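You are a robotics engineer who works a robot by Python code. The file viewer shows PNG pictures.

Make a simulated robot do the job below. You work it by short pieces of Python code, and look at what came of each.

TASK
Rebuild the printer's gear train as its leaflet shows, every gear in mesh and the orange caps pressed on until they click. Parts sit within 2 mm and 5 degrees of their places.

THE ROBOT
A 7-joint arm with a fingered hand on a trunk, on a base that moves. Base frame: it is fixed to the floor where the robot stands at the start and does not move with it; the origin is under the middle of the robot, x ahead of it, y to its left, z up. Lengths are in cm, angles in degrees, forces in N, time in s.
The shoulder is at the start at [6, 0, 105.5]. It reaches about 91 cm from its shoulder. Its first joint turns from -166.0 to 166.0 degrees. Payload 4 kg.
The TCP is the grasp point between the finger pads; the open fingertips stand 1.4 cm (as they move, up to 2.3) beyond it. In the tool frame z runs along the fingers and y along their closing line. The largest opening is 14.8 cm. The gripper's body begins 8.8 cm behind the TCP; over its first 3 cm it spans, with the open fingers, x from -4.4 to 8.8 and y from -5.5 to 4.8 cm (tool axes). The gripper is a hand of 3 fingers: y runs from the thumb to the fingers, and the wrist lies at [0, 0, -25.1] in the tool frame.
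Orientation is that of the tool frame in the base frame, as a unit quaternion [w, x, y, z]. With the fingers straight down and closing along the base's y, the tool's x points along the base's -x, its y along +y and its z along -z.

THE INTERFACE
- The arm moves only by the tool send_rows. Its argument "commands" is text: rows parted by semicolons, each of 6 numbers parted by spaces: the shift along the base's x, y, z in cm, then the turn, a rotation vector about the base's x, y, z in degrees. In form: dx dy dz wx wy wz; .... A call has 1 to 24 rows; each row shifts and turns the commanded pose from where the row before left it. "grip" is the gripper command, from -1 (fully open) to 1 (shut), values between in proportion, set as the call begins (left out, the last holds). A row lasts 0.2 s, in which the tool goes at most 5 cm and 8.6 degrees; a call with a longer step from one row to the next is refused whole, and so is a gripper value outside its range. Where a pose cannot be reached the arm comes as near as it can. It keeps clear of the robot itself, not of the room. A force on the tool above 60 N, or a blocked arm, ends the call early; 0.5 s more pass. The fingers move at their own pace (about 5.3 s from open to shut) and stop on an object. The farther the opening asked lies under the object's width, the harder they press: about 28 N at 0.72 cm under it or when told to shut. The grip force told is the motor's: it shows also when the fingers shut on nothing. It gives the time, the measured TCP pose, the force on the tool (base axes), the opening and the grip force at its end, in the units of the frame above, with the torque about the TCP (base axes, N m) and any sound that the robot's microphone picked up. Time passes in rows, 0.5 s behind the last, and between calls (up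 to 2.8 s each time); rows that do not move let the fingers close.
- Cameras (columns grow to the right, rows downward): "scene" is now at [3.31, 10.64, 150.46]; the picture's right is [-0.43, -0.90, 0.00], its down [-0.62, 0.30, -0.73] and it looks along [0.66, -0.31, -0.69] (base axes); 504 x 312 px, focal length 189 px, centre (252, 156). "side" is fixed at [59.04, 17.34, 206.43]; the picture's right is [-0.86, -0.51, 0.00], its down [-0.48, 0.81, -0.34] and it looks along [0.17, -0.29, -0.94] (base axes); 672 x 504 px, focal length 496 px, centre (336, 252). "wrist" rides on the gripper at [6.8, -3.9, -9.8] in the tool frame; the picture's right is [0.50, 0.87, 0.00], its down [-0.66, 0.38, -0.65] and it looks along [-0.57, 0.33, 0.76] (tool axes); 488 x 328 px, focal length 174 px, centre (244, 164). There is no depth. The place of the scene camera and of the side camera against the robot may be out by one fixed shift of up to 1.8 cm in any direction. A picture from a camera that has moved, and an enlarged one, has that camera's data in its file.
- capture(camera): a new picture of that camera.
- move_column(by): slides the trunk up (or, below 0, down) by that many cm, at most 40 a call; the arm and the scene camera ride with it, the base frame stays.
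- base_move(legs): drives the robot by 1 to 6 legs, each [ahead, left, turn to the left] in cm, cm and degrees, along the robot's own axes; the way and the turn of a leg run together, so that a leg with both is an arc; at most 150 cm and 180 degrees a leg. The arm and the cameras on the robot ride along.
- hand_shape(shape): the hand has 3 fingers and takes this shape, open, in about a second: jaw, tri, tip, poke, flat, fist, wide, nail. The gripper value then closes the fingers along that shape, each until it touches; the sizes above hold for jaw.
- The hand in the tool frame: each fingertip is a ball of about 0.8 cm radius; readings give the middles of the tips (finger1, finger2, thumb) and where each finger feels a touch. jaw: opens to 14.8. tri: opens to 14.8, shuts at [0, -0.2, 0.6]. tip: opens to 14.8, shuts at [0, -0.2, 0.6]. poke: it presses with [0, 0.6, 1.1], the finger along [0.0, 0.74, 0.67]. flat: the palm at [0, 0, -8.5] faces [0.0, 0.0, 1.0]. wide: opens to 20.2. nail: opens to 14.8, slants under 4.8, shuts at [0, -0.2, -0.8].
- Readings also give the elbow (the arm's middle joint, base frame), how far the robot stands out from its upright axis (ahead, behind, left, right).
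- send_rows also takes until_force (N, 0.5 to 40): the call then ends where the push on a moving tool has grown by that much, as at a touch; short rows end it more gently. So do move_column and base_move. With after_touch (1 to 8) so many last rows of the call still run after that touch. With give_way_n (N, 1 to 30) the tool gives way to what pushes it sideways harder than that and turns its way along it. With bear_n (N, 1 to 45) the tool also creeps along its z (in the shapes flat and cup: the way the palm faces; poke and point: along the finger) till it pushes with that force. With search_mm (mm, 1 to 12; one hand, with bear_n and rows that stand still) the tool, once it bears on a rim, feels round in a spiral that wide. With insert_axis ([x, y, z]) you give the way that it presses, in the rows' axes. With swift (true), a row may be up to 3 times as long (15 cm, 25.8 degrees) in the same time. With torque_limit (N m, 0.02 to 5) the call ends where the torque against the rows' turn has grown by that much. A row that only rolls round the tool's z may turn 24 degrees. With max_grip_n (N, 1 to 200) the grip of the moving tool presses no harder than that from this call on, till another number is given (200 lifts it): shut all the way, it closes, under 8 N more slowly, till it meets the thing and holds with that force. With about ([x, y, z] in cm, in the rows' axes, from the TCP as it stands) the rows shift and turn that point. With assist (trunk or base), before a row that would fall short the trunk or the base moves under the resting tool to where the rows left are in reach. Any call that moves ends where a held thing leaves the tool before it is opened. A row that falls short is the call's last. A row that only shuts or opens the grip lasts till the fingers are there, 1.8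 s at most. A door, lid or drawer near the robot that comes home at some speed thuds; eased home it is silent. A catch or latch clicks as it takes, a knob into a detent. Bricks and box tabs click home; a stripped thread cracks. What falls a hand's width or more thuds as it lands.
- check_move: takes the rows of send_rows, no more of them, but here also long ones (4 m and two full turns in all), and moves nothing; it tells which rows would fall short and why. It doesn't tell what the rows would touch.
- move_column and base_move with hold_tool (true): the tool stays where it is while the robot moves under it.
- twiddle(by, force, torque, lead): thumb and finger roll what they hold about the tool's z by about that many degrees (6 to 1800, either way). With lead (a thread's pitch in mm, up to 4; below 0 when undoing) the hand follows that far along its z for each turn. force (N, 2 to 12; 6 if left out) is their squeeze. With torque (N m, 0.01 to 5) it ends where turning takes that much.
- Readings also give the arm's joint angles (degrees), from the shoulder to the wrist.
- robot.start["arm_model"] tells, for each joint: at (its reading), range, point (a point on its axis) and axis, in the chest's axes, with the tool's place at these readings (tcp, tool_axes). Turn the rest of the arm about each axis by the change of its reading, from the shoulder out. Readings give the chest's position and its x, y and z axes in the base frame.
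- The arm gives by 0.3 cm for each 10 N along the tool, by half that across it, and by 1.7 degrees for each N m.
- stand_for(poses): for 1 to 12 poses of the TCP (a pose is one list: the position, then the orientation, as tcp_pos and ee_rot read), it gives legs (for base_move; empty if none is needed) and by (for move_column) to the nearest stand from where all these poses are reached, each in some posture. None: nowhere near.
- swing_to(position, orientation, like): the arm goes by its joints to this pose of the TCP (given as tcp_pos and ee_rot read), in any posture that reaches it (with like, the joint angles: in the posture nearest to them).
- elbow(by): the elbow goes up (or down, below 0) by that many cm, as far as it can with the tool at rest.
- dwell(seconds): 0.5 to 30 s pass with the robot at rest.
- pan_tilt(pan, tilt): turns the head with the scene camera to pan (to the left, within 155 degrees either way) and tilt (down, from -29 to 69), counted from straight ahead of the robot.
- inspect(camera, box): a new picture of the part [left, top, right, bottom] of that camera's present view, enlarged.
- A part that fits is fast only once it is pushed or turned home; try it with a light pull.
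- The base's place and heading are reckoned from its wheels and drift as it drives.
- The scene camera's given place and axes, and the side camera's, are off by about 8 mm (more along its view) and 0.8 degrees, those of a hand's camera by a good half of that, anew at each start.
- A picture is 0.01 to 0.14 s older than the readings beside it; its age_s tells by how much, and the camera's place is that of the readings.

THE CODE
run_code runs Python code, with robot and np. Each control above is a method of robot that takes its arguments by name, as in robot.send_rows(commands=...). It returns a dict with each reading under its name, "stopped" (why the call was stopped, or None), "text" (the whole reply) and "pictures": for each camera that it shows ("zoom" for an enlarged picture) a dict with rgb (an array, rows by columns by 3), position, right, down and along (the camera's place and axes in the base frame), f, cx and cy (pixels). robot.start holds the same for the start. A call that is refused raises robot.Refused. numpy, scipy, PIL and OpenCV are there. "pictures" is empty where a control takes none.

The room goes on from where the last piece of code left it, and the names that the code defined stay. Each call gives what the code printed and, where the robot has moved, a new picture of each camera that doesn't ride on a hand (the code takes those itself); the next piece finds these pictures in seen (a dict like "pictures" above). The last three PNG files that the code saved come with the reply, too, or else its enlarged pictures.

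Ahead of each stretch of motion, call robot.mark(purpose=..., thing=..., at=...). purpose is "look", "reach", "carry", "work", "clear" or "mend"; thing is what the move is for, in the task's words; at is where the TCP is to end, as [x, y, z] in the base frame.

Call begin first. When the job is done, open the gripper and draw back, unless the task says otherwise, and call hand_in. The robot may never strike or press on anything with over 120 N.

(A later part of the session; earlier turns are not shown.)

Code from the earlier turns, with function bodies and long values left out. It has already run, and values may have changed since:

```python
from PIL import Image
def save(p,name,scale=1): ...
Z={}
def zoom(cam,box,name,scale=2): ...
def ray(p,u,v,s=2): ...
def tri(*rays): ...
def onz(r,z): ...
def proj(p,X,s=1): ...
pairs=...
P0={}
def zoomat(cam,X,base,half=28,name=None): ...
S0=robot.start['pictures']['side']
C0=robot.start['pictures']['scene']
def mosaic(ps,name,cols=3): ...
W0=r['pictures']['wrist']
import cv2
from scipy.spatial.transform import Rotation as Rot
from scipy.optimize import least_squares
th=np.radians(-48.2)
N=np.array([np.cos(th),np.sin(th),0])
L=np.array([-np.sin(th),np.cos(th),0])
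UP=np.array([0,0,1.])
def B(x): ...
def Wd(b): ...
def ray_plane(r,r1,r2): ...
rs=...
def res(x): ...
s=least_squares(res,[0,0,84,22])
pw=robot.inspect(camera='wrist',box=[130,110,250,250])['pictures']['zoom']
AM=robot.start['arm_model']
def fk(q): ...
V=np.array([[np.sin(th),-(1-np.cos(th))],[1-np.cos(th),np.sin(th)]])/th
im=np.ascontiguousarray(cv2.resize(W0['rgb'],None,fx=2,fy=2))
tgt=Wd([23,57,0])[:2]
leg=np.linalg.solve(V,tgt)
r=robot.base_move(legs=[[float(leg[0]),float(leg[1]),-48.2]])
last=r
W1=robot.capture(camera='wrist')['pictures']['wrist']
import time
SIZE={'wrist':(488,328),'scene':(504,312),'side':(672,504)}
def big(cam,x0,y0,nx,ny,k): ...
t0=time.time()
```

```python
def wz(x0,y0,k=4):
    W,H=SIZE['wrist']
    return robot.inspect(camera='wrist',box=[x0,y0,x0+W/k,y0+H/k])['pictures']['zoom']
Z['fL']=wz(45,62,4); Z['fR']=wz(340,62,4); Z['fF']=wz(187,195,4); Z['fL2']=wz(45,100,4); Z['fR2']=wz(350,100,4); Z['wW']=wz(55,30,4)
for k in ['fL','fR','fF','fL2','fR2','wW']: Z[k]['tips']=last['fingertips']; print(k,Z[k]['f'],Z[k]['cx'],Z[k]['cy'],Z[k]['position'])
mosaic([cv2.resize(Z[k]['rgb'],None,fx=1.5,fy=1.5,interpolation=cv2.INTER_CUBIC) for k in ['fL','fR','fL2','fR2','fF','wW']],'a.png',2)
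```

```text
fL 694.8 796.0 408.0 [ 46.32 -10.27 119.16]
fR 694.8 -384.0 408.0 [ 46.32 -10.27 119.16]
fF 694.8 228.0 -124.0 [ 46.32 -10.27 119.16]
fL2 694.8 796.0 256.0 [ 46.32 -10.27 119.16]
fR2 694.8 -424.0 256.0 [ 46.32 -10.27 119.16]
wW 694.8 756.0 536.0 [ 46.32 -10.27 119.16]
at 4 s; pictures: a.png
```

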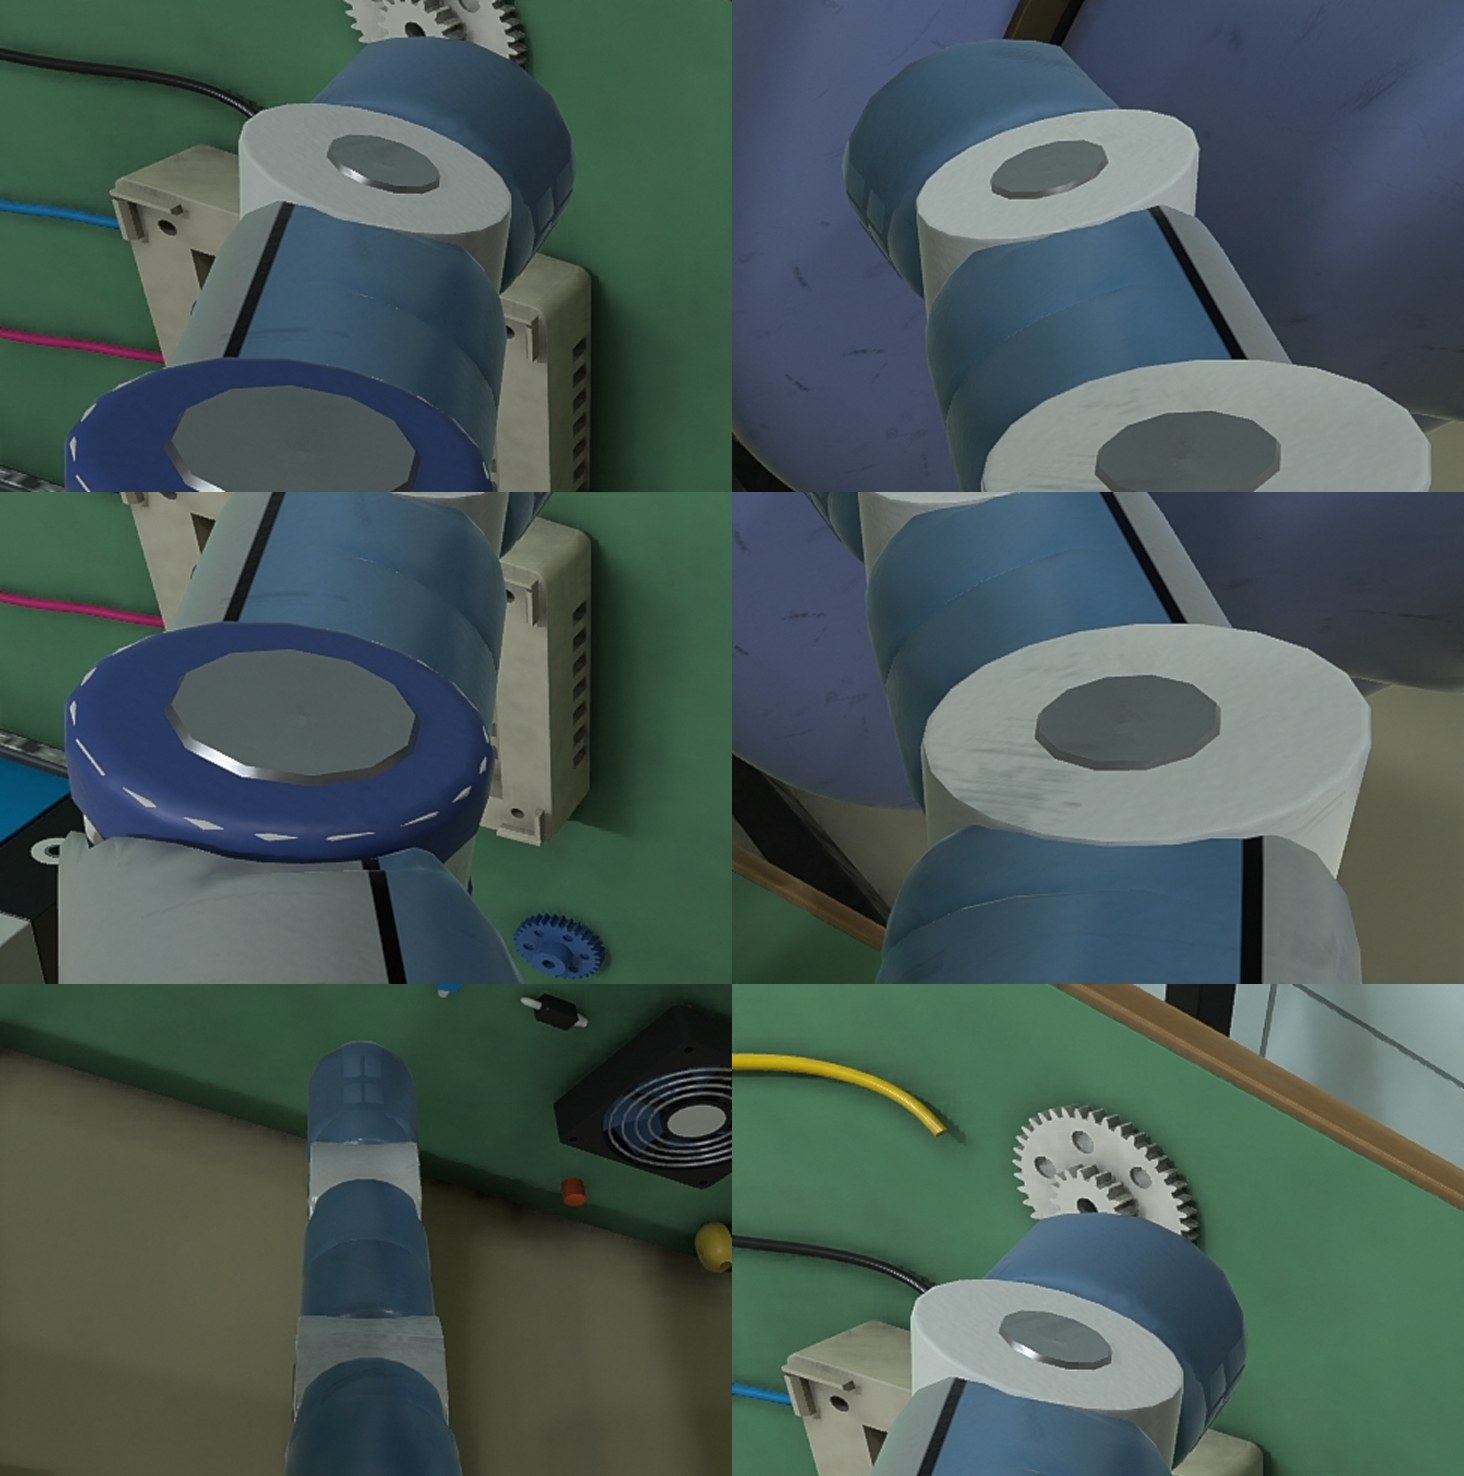

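```python
OBS=[]   # (pic,point,u,v,sigma)
KIND={}  # pic -> (camera, stand, shot)
def add(pic,kind,s,d,sig=0.8):
    KIND[pic]=kind
    for k,(u,v) in d.items():
        OBS[:]=[o for o in OBS if not(o[0]==pic and o[1]==k)]
        OBS.append((pic,k,u/s,v/s,sig))
for k,(a,u,v,b,u2,v2) in pairs.items():
    add(a,('side',0,None),2,{k:(u,v)}); add(b,('scene',0,None),2,{k:(u2,v2)})
add('d',('scene',0,None),2,{'cap2':(799,234)})
add('g',('side',0,None),2,{'c0':(47,356),'c1':(134,802),'c2':(1289,583),'c3':(1175,150),'p0':(184,491),'pin':(307,520),'p1':(473,477),'p2':(621,377),'p3':(796,409),'p4':(993,328),'p5':(1189,304)})
add('w0z',('wrist',0,'w0'),3,{'white':(486,166),'c2':(721,516),'c3':(505,547),'c1':(899,819),'c0':(735,837),'p5':(593,645),'p4':(634,699),'p3':(696,753),'p2':(699,797),'p1':(757,829),'p0':(787,894)})
add('w1',('wrist',1,'w1'),1,{'c2':(198,112),'c3':(114,325),'c1':(765,398),'c0':(631,545),'p5':(168,313),'p4':(277,363),'p3':(399,393),'p2':(461,453),'p1':(558,461),'p0':(672,533),'pin':(609,454),'black':(849,509),'fan':(828,797),'cap2':(707,875),'yellow':(1106,781),'cap1':(1185,858)},1.0)
add('fL',('wrist',1,'w1'),1.5,{'white':(415,32)}); add('fL2',('wrist',1,'w1'),1.5,{'blue':(549,964-492)})
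add('c1',('scene',1,None),1.5,{'c0':(349,642),'c1':(455,837),'c2':(954,594),'c3':(821,436),'p0':(443,653),'pin':(499,675),'p1':(581,614),'p2':(632,554),'p3':(718,547),'p4':(791,492),'p5':(873,460),'black':(201,873),'white':(1186,454),'blue':(704,137)})
add('c2',('scene',1,None),1,{'cap2':(707,179),'fan':(774,300),'yellow':(508,541),'cap1':(244,590),'h1':(224,897),'h2':(312,829),'h3':(384,831),'h4':(485,773),'h5':(571,747)})
TOOLOBS=[]  # (pic, fn(extra)->tool point, u,v,sigma)
CT=np.array([6.8,-3.9,-9.8])
def qR(q): return Rot.from_quat([q[1],q[2],q[3],q[0]]).as_matrix()
def camR(p):
    M=np.array([p['right'],p['down'],p['along']],float).T; U,_,Vt=np.linalg.svd(M); return U@Vt
for p,rr in ((W0,robot.start),(Z['w1'],last)):
    Rt=qR(rr['ee_rot']); print(Rt.T@(p['position']-np.array(rr['tcp_pos'])),(Rt.T@camR(p)).T.ravel())
PT={k:v.copy() for k,v in P0.items()}
CAL={'side':np.zeros(6),'scene':np.zeros(6),'wrist':np.zeros(6),'odo':np.zeros(3)}
SHOT={}
LEVEL=[['c0','c1','c2','c3'],['h0','h1','h2','h3','h4','h5'],['p1','p2','p3','p4'],['p0','p5'],['cap1','cap2'],['white','black'],['yellow','blue']]
def campose(pic,cal=None,shot=None,kind=None):
    cal=cal or CAL; shot=SHOT if shot is None else shot
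    p=Z[pic] if isinstance(pic,str) else pic; cam,st,sh=kind or KIND[pic]
    if '_R' not in p: p['_R']=camR(p)
    R=p['_R']; c=cal[cam]+(shot[sh] if sh in shot else 0)
    t=np.array(p['position'])+R@c[:3]; R=R@Rot.from_rotvec(np.radians(c[3:])).as_matrix()
    if st==0:
        Ro=Rot.from_rotvec([0,0,np.radians(cal['odo'][2])]).as_matrix(); t=Ro@t+np.array([*cal['odo'][:2],0]); R=Ro@R
    return R,t
def cp(pic,kind=None):
    R,t=campose(pic,kind=kind); p=dict(Z[pic] if isinstance(pic,str) else pic); p.update(position=t,right=R[:,0],down=R[:,1],along=R[:,2]); p.pop('_R',None); return p
WPRI=[np.array([-0.35,0,0,0,0,0.]),np.array([.05,.35,.35,.35,.2,.35])]
def ba(verbose=True,shotsig=(0.05,0.1)):
    names=sorted({o[1] for o in OBS}); shots=sorted({KIND[o[0]][2] for o in OBS if KIND[o[0]][2]})
    pics=sorted({o[0] for o in OBS})
    for n in names:
        if n not in PT: PT[n]=tri(*[ray(cp(o[0]),o[2],o[3],1) for o in OBS if o[1]==n])[0]
    x0=np.concatenate([CAL['side'],CAL['scene'],CAL['wrist'],CAL['odo']]+[SHOT.get(s,np.zeros(6)) for s in shots]+[PT[n] for n in names])
    by={pic:[o for o in OBS if o[0]==pic] for pic in pics}
    arr={pic:(np.array([names.index(o[1]) for o in os_]),np.array([o[2:4] for o in os_]),np.array([o[4] for o in os_])) for pic,os_ in by.items()}
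    def un(x):
        cal={'side':x[0:6],'scene':x[6:12],'wrist':x[12:18],'odo':x[18:21]}
        sh={s:x[21+6*i:27+6*i] for i,s in enumerate(shots)}
        return cal,sh,x[21+6*len(shots):].reshape(-1,3)
    def f(x):
        cal,sh,X=un(x); out=[]
        for pic in pics:
            R,t=campose(pic,cal,sh); p=Z[pic]; ii,uv,sg=arr[pic]
            q=(X[ii]-t)@R; e=(q[:,:2]/q[:,2:]*p['f']+[p['cx'],p['cy']]-uv)/sg[:,None]; out.append(e.ravel())
        out+= [cal['side']/np.array([1.2]*3+[.6]*3),cal['scene']/np.array([1.2]*3+[.6]*3),(cal['wrist']-WPRI[0])/WPRI[1],cal['odo']/1.5]
        for s in shots: out.append(sh[s]/np.array([shotsig[0]]*3+[shotsig[1]]*3))
        for g in LEVEL:
            z=np.array([X[names.index(n),2] for n in g if n in names]); out.append((z-z.mean())/0.02)
        return np.concatenate(out)
    s=least_squares(f,x0,loss='soft_l1',f_scale=2.0)
    cal,sh,X=un(s.x); CAL.update(cal); SHOT.update(sh); PT.update(dict(zip(names,X)))
    cov=np.linalg.pinv(s.jac.T@s.jac); sd=np.sqrt(np.diag(cov)); cs,_,Xs=un(sd)
    if verbose:
        for k in CAL: print(k,CAL[k],cs[k])
        for k in shots: print(k,SHOT[k])
        for n,e in zip(names,Xs): print(n,B(PT[n]),e)
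        i=0
        for pic in pics:
            e=s.fun[i:i+2*len(by[pic])].reshape(-1,2); i+=2*len(by[pic])
            print(pic,'rms %.2f'%np.sqrt((e**2).mean()),[(o[1],ee.round(1).tolist()) for o,ee in zip(by[pic],e) if abs(ee).max()>2.2])
ba()
```

```text
[ 6.992 -3.915 -9.704] [ 0.503  0.865  0.003 -0.652  0.381 -0.655 -0.567  0.327  0.756]
[ 7.026 -3.756 -9.696] [ 0.499  0.866 -0.001 -0.657  0.377 -0.653 -0.565  0.327  0.757]
side [-0.405  0.499 -0.431  0.717  0.389 -0.006] [0.76  0.5   0.943 0.203 0.203 0.228]
scene [ 1.245  0.802  1.189  0.325 -0.081  0.581] [0.408 0.325 0.495 0.097 0.179 0.174]
wrist [-0.349  0.084 -0.046  0.276 -0.015 -0.142] [0.05  0.341 0.329 0.135 0.153 0.202]
odo [-1.068 -0.083  0.25 ] [0.37  0.349 0.051]
w0 [ 0.001  0.035  0.01  -0.137 -0.017  0.012]
w1 [ 0.    -0.033 -0.011  0.181  0.013 -0.024]
black [59.952 60.531 81.085] [0.49  0.218 0.609]
blue [88.779 16.968 81.012] [0.428 0.509 0.625]
c0 [65.722 51.127 83.229] [0.46  0.194 0.589]
c1 [55.632 51.095 83.231] [0.41  0.181 0.588]
c2 [55.624 25.786 83.227] [0.326 0.194 0.589]
c3 [65.705 25.757 83.226] [0.351 0.262 0.589]
cap1 [ 74.079 105.197  80.529] [0.937 0.45  0.639]
cap2 [92.63  76.884 80.534] [0.825 0.326 0.639]
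fan [77.496 74.034 83.347] [0.695 0.273 0.604]
h0 [ 59.579 110.454  80.502] [0.882 0.559 0.634]
h1 [ 58.167 104.558  80.503] [0.82  0.52  0.634]
h2 [ 59.351 100.933  80.502] [0.796 0.486 0.634]
h3 [57.628 97.703 80.503] [0.758 0.471 0.634]
h4 [58.075 93.129 80.501] [0.723 0.434 0.634]
h5 [57.302 89.066 80.502] [0.685 0.408 0.634]
p0 [60.69  49.033 88.059] [0.42  0.177 0.545]
p1 [59.938 43.024 87.747] [0.387 0.17  0.547]
p2 [61.496 39.534 87.743] [0.378 0.18  0.547]
p3 [60.092 36.091 87.743] [0.36  0.181 0.547]
p4 [61.059 31.609 87.746] [0.349 0.201 0.547]
p5 [60.701 27.471 88.053] [0.338 0.216 0.545]
pin [60.672 46.37  84.448] [0.408 0.176 0.58 ]
white [57.801  8.916 81.084] [0.342 0.31  0.609]
yellow [69.916 91.387 81.012] [0.787 0.372 0.625]
a rms 0.27 []
b rms 0.42 []
c rms 0.32 []
c1 rms 0.39 []
c2 rms 0.20 []
d rms 0.46 []
e rms 0.39 []
f rms 0.58 []
fL rms 0.25 []
fL2 rms 0.16 []
g rms 0.47 []
w0z rms 0.56 []
w1 rms 0.62 []
at 4 s; pictures: none, as the robot has not moved
```

```python
from scipy.spatial.transform import Slerp
from scipy.ndimage import gaussian_filter1d
def Rz(a): return Rot.from_rotvec([0,0,np.radians(a)]).as_matrix()
RD=np.diag([-1.,1,-1])
def hand(psi,tilt=0,tdir=0):
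    # psi: bench angle of the wrist camera; tilt: fingers lean towards bench angle tdir
    R=Rz(-48.2+psi+150)@RD
    a=np.radians(tdir); dirv=N*np.cos(a)+L*np.sin(a)
    return Rot.from_rotvec(np.cross(-UP,dirv)*np.radians(tilt)).as_matrix()@R
def G(w): return float(np.clip(1-2*w/14.8,-1,1))
CMD={'p':np.array(last['tcp_pos']),'R':qR(last['ee_rot'])}
LOG=[]
def brief(r):
    Rm=qR(r['ee_rot']); e=np.degrees(Rot.from_matrix(Rm@CMD['R'].T).as_rotvec())
    print('t',r['t'],'tcpB',B(r['tcp_pos']).round(2),'cmdB',B(CMD['p']).round(2),'rot err',B(e).round(2),'F',B(r['contact_force']).round(1),'T',B(r['torque']).round(2),'w',r['grip_width'],'ff',r['finger_force'],'stopped',r['stopped'])
    skip=('t:','tcp_pos','ee_rot','contact_force','torque','grip_width','finger_force','shape','robot x','stands out','chest','head pan','elbow')
    print('   ',' | '.join(l for l in r['text'].split('\n') if not l.startswith(skip)),'elbowB',B(r['elbow']).round(1))
def plan(pts,Rs,n=None,blend=3.0,vmax=3.5,wmax=6.5,p0=None,R0=None):
    # pts, Rs: way points (base frame) and orientations (None: interpolated); corners are rounded
    P=np.array([CMD['p'] if p0 is None else p0]+list(pts)); Rl=[CMD['R'] if R0 is None else R0]+list(Rs)
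    if Rl[-1] is None: Rl[-1]=[x for x in Rl if x is not None][-1]
    s=np.concatenate([[0],np.cumsum(np.linalg.norm(np.diff(P,axis=0),axis=1)+1e-6)])
    ks=[i for i,x in enumerate(Rl) if x is not None]
    Ra=Slerp(s[ks],Rot.from_matrix([Rl[i] for i in ks]))(s)
    seg=np.maximum(np.diff(s),np.degrees((Ra[1:]*Ra[:-1].inv()).magnitude())*vmax/wmax); s=np.concatenate([[0],np.cumsum(seg)])
    M=600; ss=np.linspace(0,s[-1],M); X=np.array([np.interp(ss,s,P[:,i]) for i in range(3)]).T
    Q=Slerp(s,Ra)(np.clip(ss,0,s[-1])).as_quat()
    for i in range(1,M):
        if Q[i]@Q[i-1]<0: Q[i]*=-1
    Y=np.hstack([X,Q])
    if len(P)>2:
        Y=gaussian_filter1d(np.vstack([2*Y[0]-Y[:0:-1],Y,2*Y[-1]-Y[-2::-1]]),blend/2/s[-1]*M,axis=0)[M-1:2*M-1]
    if n is None: n=int(np.ceil(s[-1]/vmax))+3
    ramp=min(3.,n/2); v=np.minimum(1,np.minimum(np.arange(n)+.5,n-np.arange(n)-.5)/ramp); u=np.concatenate([[0],np.cumsum(v)])/v.sum()*s[-1]
    Yk=np.array([np.interp(u,ss,Y[:,i]) for i in range(7)]).T; Rk=Rot.from_quat(Yk[:,3:])
    rows=np.hstack([np.diff(Yk[:,:3],axis=0),np.degrees((Rk[1:]*Rk[:-1].inv()).as_rotvec())])
    return rows
def txt(rows): return '; '.join(' '.join('%.4f'%v for v in r) for r in rows)
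def poses(rows):
    p=CMD['p'].copy();R=CMD['R'].copy();out=[]
    for r in rows:
        p=p+r[:3];R=Rot.from_rotvec(np.radians(r[3:])).as_matrix()@R; out.append((p,R))
    return out
def send(rows,quiet=False,**kw):
    global last
    rows=np.array(rows,float)
    r=robot.send_rows(commands=txt(rows),**kw); last=r
    CMD['p'],CMD['R']=poses(rows)[-1]
    if not quiet: brief(r)
    if r['stopped'] or 'bear_n' in kw or 'give_way_n' in kw: CMD['p']=np.array(r['tcp_pos']); 
    if r['stopped'] and np.abs(rows[:,3:]).sum()>0.01: CMD['R']=qR(r['ee_rot'])
    LOG.append((CMD['p'].copy(),CMD['R'].copy(),{k:v for k,v in r.items() if k!='pictures'}))
    return r
def shot(name,k=4,x0=61,y0=41,nx=3,ny=3):
    p=big('wrist',x0,y0,nx,ny,k); p['pose']=(last['tcp_pos'],last['ee_rot']); p['cmd']=(CMD['p'].copy(),CMD['R'].copy()); p['tips']=last['fingertips']; p['q']=last['joint angles']; Z[name]=p; save(p,name+'.png')
    Rt=qR(last['ee_rot']); print('cam in tool',Rt.T@(p['position']-np.array(last['tcp_pos'])),'cam in cmd',CMD['R'].T@(p['position']-CMD['p']))
    return p
gw=PT['white'].copy()
rows=plan([gw+[0,0,9],gw+[0,0,4.5]],[hand(180),None],n=18,blend=5)
print(robot.check_move(commands=txt(rows))['text'])
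robot.mark(purpose='reach',thing='white gear',at=[float(v) for v in gw+[0,0,0.5]])
r=send(rows,grip=G(3.8)); print(r['pictures'].keys())
shot('w2');
```

```text
every row is in reach
fingertips at the last pose, as now bent (base frame): [[47.7, -29.2, 84.9], [50.6, -43.1, 84.9], [37.1, -38.7, 84.9]]
t 7.6 tcpB [57.71  8.9  85.4 ] cmdB [57.8   8.92 85.58] rot err [0.1  0.13 0.22] F [-0.1 -0.1  0.5] T [0.03 0.01 0.02] w 4.01 ff 0.1 stopped None
    fingertips: [[2.36, 1.39, 0.49], [-2.32, 1.39, 0.53], [-0.03, -2.74, 0.6]] | joint angles: [32.0, 55.4, -46.5, 79.2, 41.9, 63.3, -145.9] | joints allow a turn about the tool's z of: [330.0, -80.0] | trunk travel left (down, up): [-49.0, 10.0] elbowB [ 53.   38.9 122.4]
dict_keys([])
cam in tool [ 6.978 -3.834 -9.652] cam in cmd [ 7.007 -3.923 -9.486]
at 8 s; pictures: scene, side, w2.png
```

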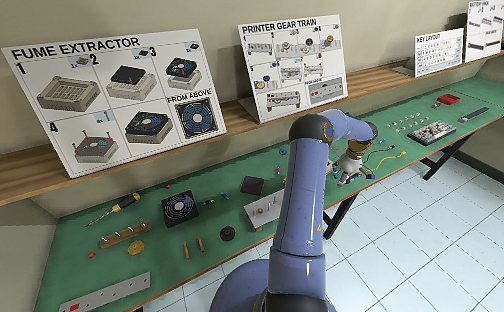

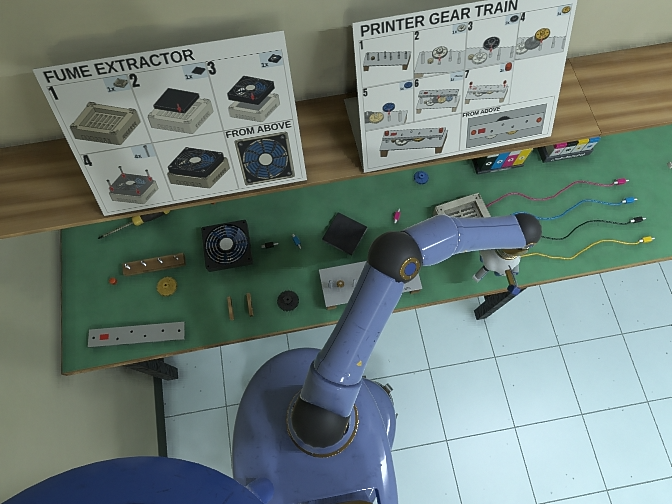

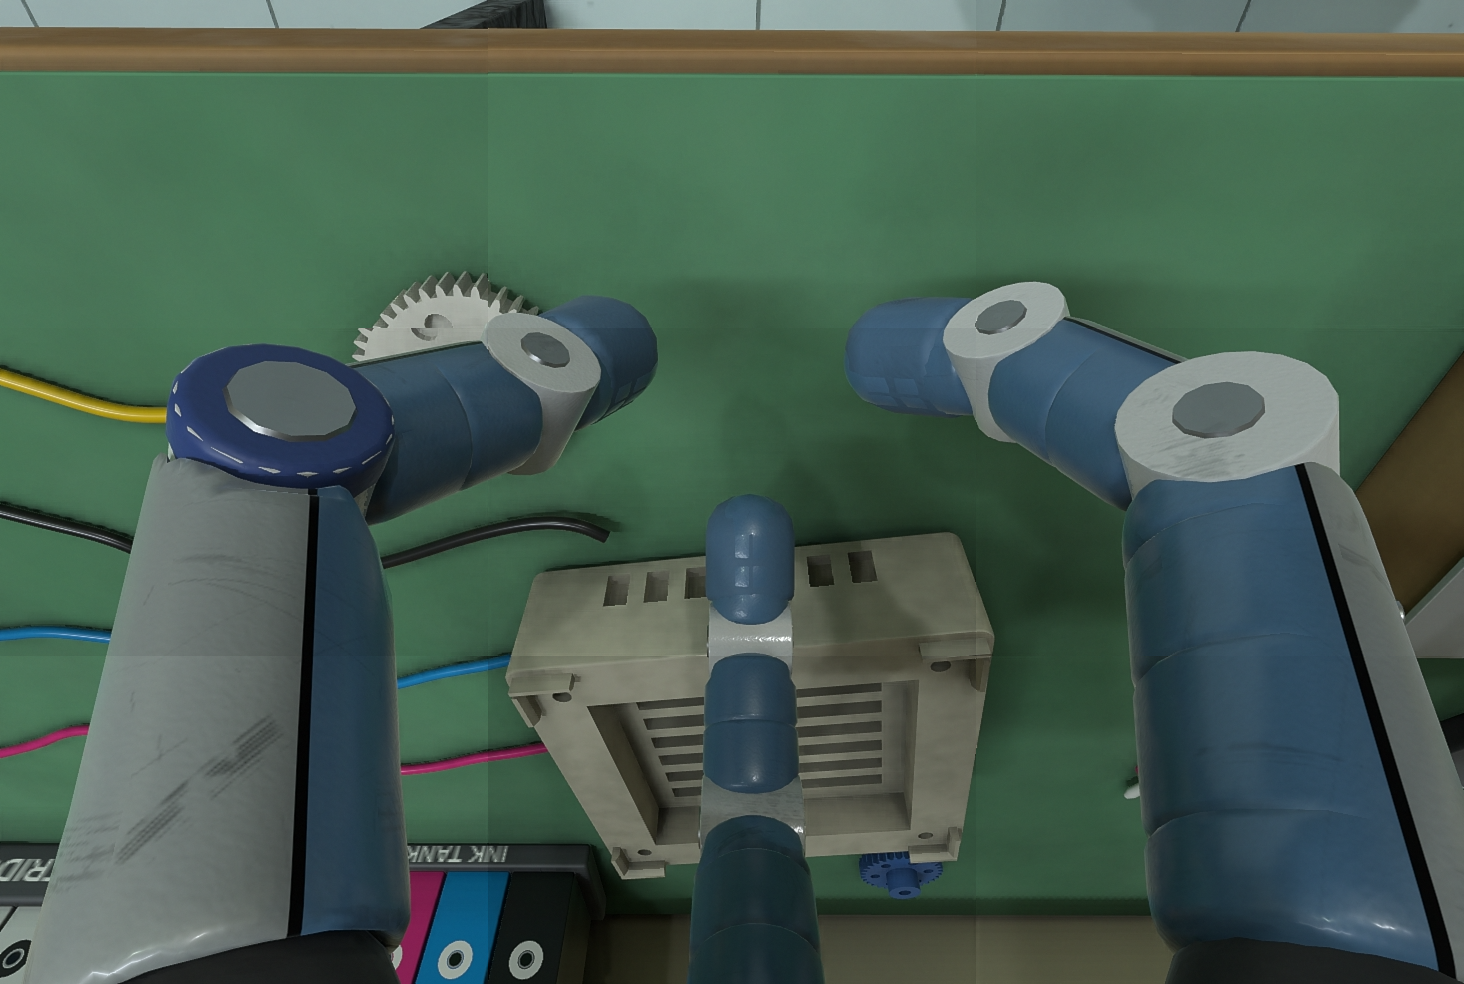

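```python
zoom('side',[440,215,552,299],'a2',2); zoom('scene',[300,140,384,192],'b2',2)
p=robot.capture(camera='wrist')['pictures']['wrist']; save(p,'w.png',2)
print(r['text']); print(proj(Z['w2'],gw)); print(np.array([B(p) for p in np.cumsum(rows[:,:3],axis=0)+np.array([53.78,-13.12,109.48])]))
```

```text
t: 7.6
tcp_pos: [45.1, -37.09, 85.4]
ee_rot: [-0.001, 0.629, 0.777, 0.001]
contact_force: [-0.2, 0.0, 0.5]
torque: [0.03, -0.02, 0.02]
grip_width: 4.01
finger_force: 0.1
shape: jaw
fingertips: [[2.36, 1.39, 0.49], [-2.32, 1.39, 0.53], [-0.03, -2.74, 0.6]]
joint angles: [32.0, 55.4, -46.5, 79.2, 41.9, 63.3, -145.9]
elbow: [64.33, -13.59, 122.36]
joints allow a turn about the tool's z of: [330.0, -80.0]
trunk travel left (down, up): [-49.0, 10.0]
robot x, y, heading: [58.9, 20.05, -49.1]
stands out: [41.0, 34.3, 31.5, 54.0]
chest position: [58.24, 20.1, 105.46]
chest axes: [[0.6564, -0.7544, 0.0], [0.7544, 0.6564, 0.0001], [0.0, -0.0001, 1.0]]
head pan, tilt: [-25.5, 43.4]
[727.4   357.859]
[[ 45.781  31.063 109.234]
 [ 46.244  30.21  108.497]
 [ 47.015  28.789 107.268]
 [ 47.941  27.084 105.793]
 [ 48.866  25.378 104.319]
 [ 49.792  23.673 102.844]
 [ 50.717  21.968 101.37 ]
 [ 51.643  20.262  99.895]
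 [ 52.568  18.557  98.42 ]
 [ 53.494  16.852  96.946]
 [ 54.419  15.147  95.471]
 [ 55.344  13.444  93.995]
 [ 56.249  11.776  92.5  ]
 [ 57.045  10.309  90.89 ]
 [ 57.561   9.359  88.99 ]
 [ 57.744   9.021  87.149]
 [ 57.79    8.937  85.978]
 [ 57.801   8.916  85.584]]
at 8 s; pictures: a2.png, b2.png, w.png
```

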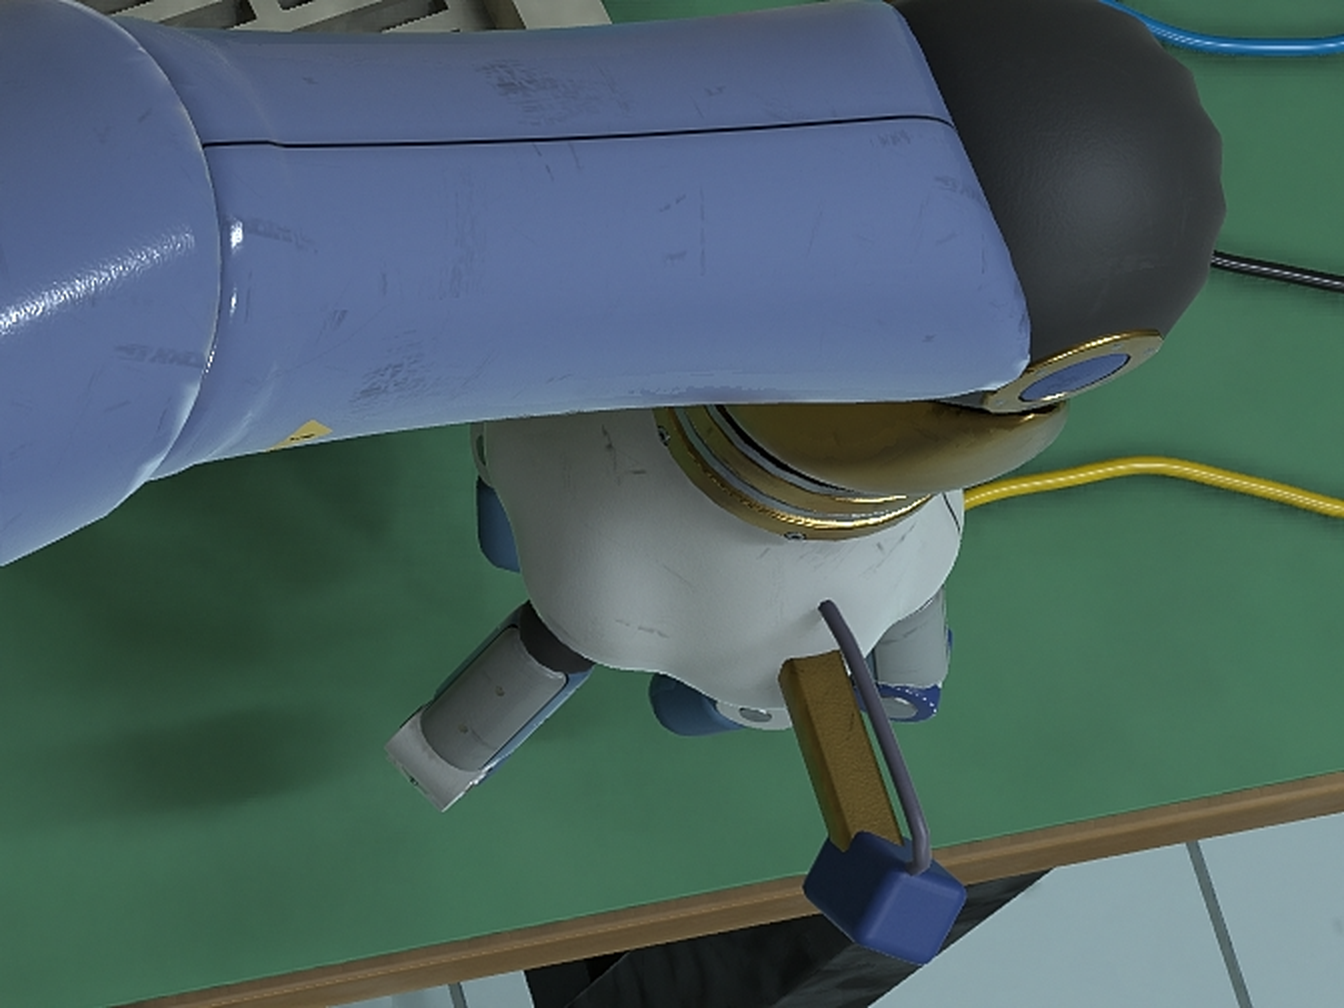

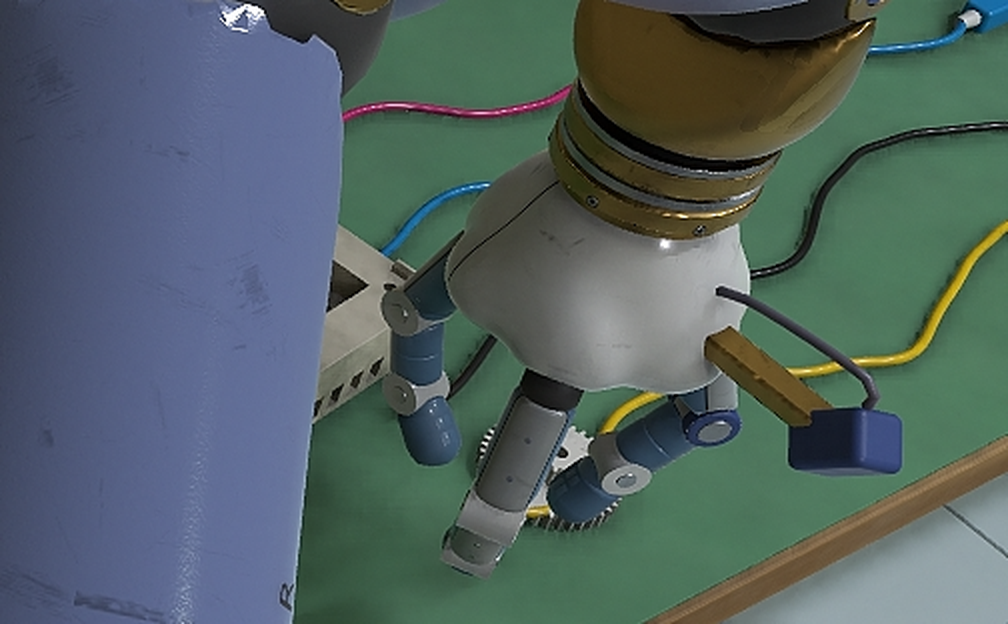

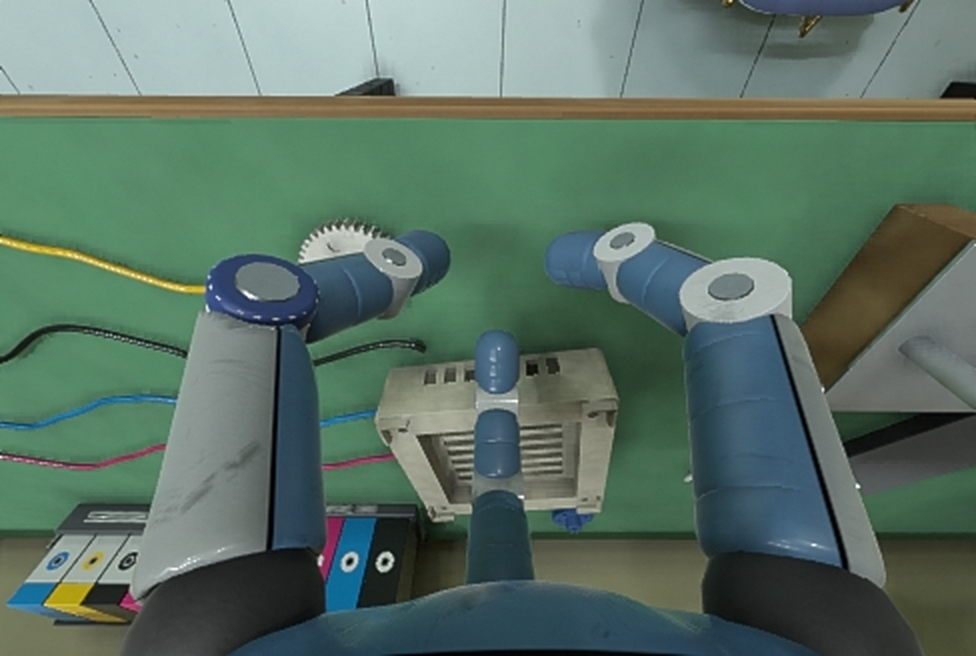

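```python
add('w2',('wrist',1,'w2'),1,{'blue':(905,893)}); KIND['b2']=('scene',1,None)
print('new white from scene',B(onz(ray(cp('b2'),563,453),PT['white'][2])))
def toolcam(name):
    p=cp(name); pos,q=Z[name]['pose']; Rt=qR(q)
    p.update(position=Rt.T@(p['position']-np.array(pos)),right=Rt.T@p['right'],down=Rt.T@p['down'],along=Rt.T@p['along']); return p
pt=toolcam('w2')
def fing(pt,u,v,ang,side,w=1.0,s=1):
    er=np.array([np.cos(np.radians(ang)),np.sin(np.radians(ang)),0]); n=np.cross([0,0,1],er)*side
    o,d=ray(pt,u,v,s); x=o+d*(w-o@n)/(d@n); return round(x@er,2),round(x[2],2)
print('f1 distal',fing(pt,1001,317,30,-1,.9),'mid',fing(pt,1218,408,30,-1,1.0))
print('th distal',fing(pt,545,349,-90,1,.95),'mid',fing(pt,292,398,-90,1,1.15))
im=np.ascontiguousarray(Z['w2']['rgb']).copy()
for t in last['fingertips']:
    c=proj(pt,t); dep=(np.array(t)-pt['position'])@pt['along']; cv2.circle(im,tuple(int(x) for x in c),int(0.8*pt['f']/dep),(255,0,0),1); print(c,0.8*pt['f']/dep)
def circ(im,p,c,r,col=(255,0,0),R=np.eye(3),s=1):
    pts=np.array([proj(p,np.array(c)+R@[r*np.cos(a),r*np.sin(a),0],s) for a in np.linspace(0,6.283,80)])
    cv2.polylines(im,[np.round((pts-.5)*16).astype(np.int32)],True,col,1,cv2.LINE_AA,4)
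g=onz(ray(cp('b2'),563,453),PT['white'][2])
circ(im,cp('w2'),g-[0,0,0.9],2.625); circ(im,cp('w2'),g-[0,0,1.7],2.625,(255,255,0))
Image.fromarray(im[200:700,300:1100]).resize((1600,1000),Image.LANCZOS).save('a.png')
p=robot.inspect(camera='scene',box=[332,170,360,187.33])['pictures']['zoom']; save(p,'b.png',2); Z['b3']=p; KIND['b3']=('scene',1,None)
```

```text
new white from scene [59.005  1.327 81.084]
f1 distal (np.float64(4.85), np.float64(-0.25)) mid (np.float64(6.12), np.float64(-3.72))
th distal (np.float64(4.01), np.float64(-0.56)) mid (np.float64(6.08), np.float64(-3.77))
[882.689 396.043] 46.16336446600724
[744.678 557.008] 37.76348129411134
[608.437 391.885] 45.77164002745038
at 8 s; pictures: a.png, b.png
```

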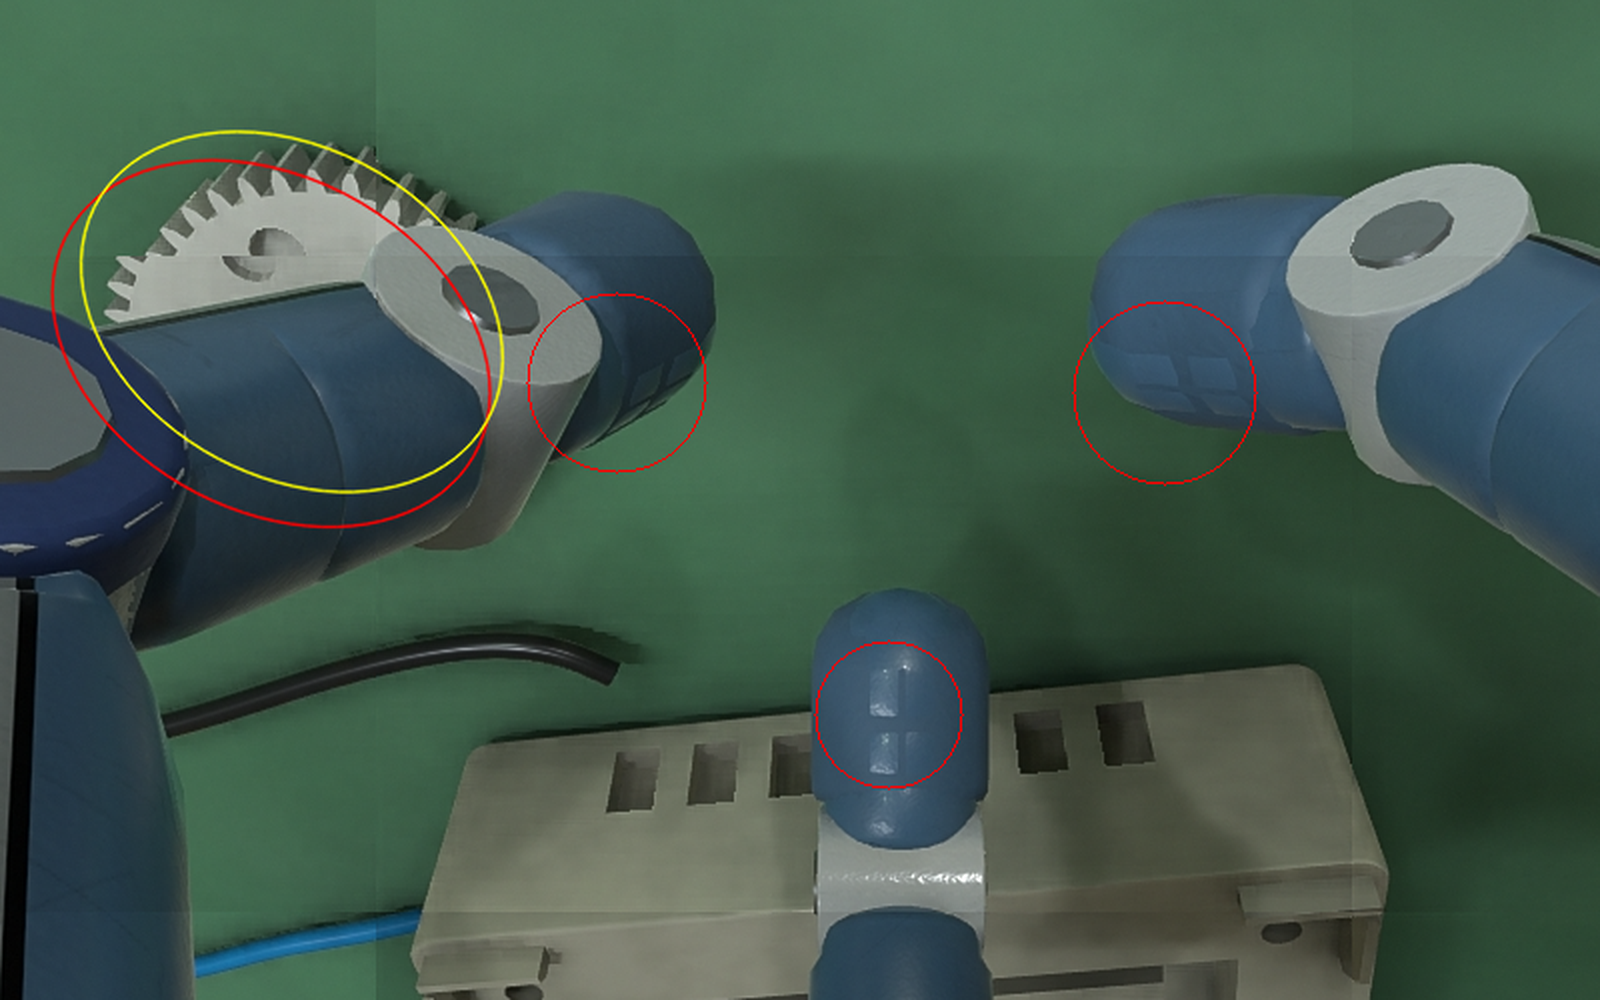

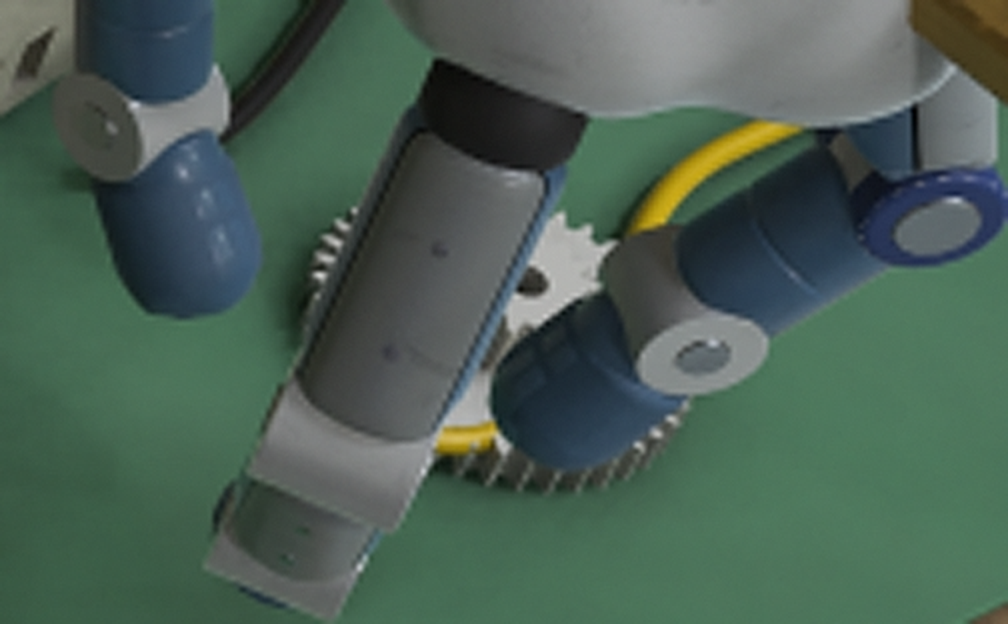

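```python
def tipsover(name,pose,tips,s=1.5):
    p=cp(name); im=np.ascontiguousarray(cv2.resize(Z[name]['rgb'],None,fx=s,fy=s,interpolation=cv2.INTER_CUBIC))
    for t in tips:
        c=np.array(pose[0])+qR(pose[1])@np.array(t); d=c-p['position']; d/=np.linalg.norm(d); a=np.cross(d,UP); a/=np.linalg.norm(a)
        circ(im,p,c,0.8,R=np.array([a,np.cross(d,a),d]).T,s=s)
    return im
for k in ('fR','fF','fR2'): KIND[k]=('wrist',1,'w1')
KIND['a2']=('side',0,None); KIND['k']=('side',0,None)
o1=Z['w1']['pose']; t1=Z['fL']['tips']; o2=Z['w2']['pose']; t2=Z['w2']['tips']
mosaic([tipsover('fL',o1,t1),tipsover('fR',o1,t1),tipsover('fF',o1,t1),tipsover('b3',o2,t2),tipsover('c1',o1,t1)[280:772,760:1492],tipsover('a2',o2,t2,2)[400:892,300:1032]],'a.png',2)
Image.fromarray(tipsover('k',(robot.start['tcp_pos'],robot.start['ee_rot']),t1,2)).save('b.png')
```

```text
at 8 s; pictures: a.png, b.png
```

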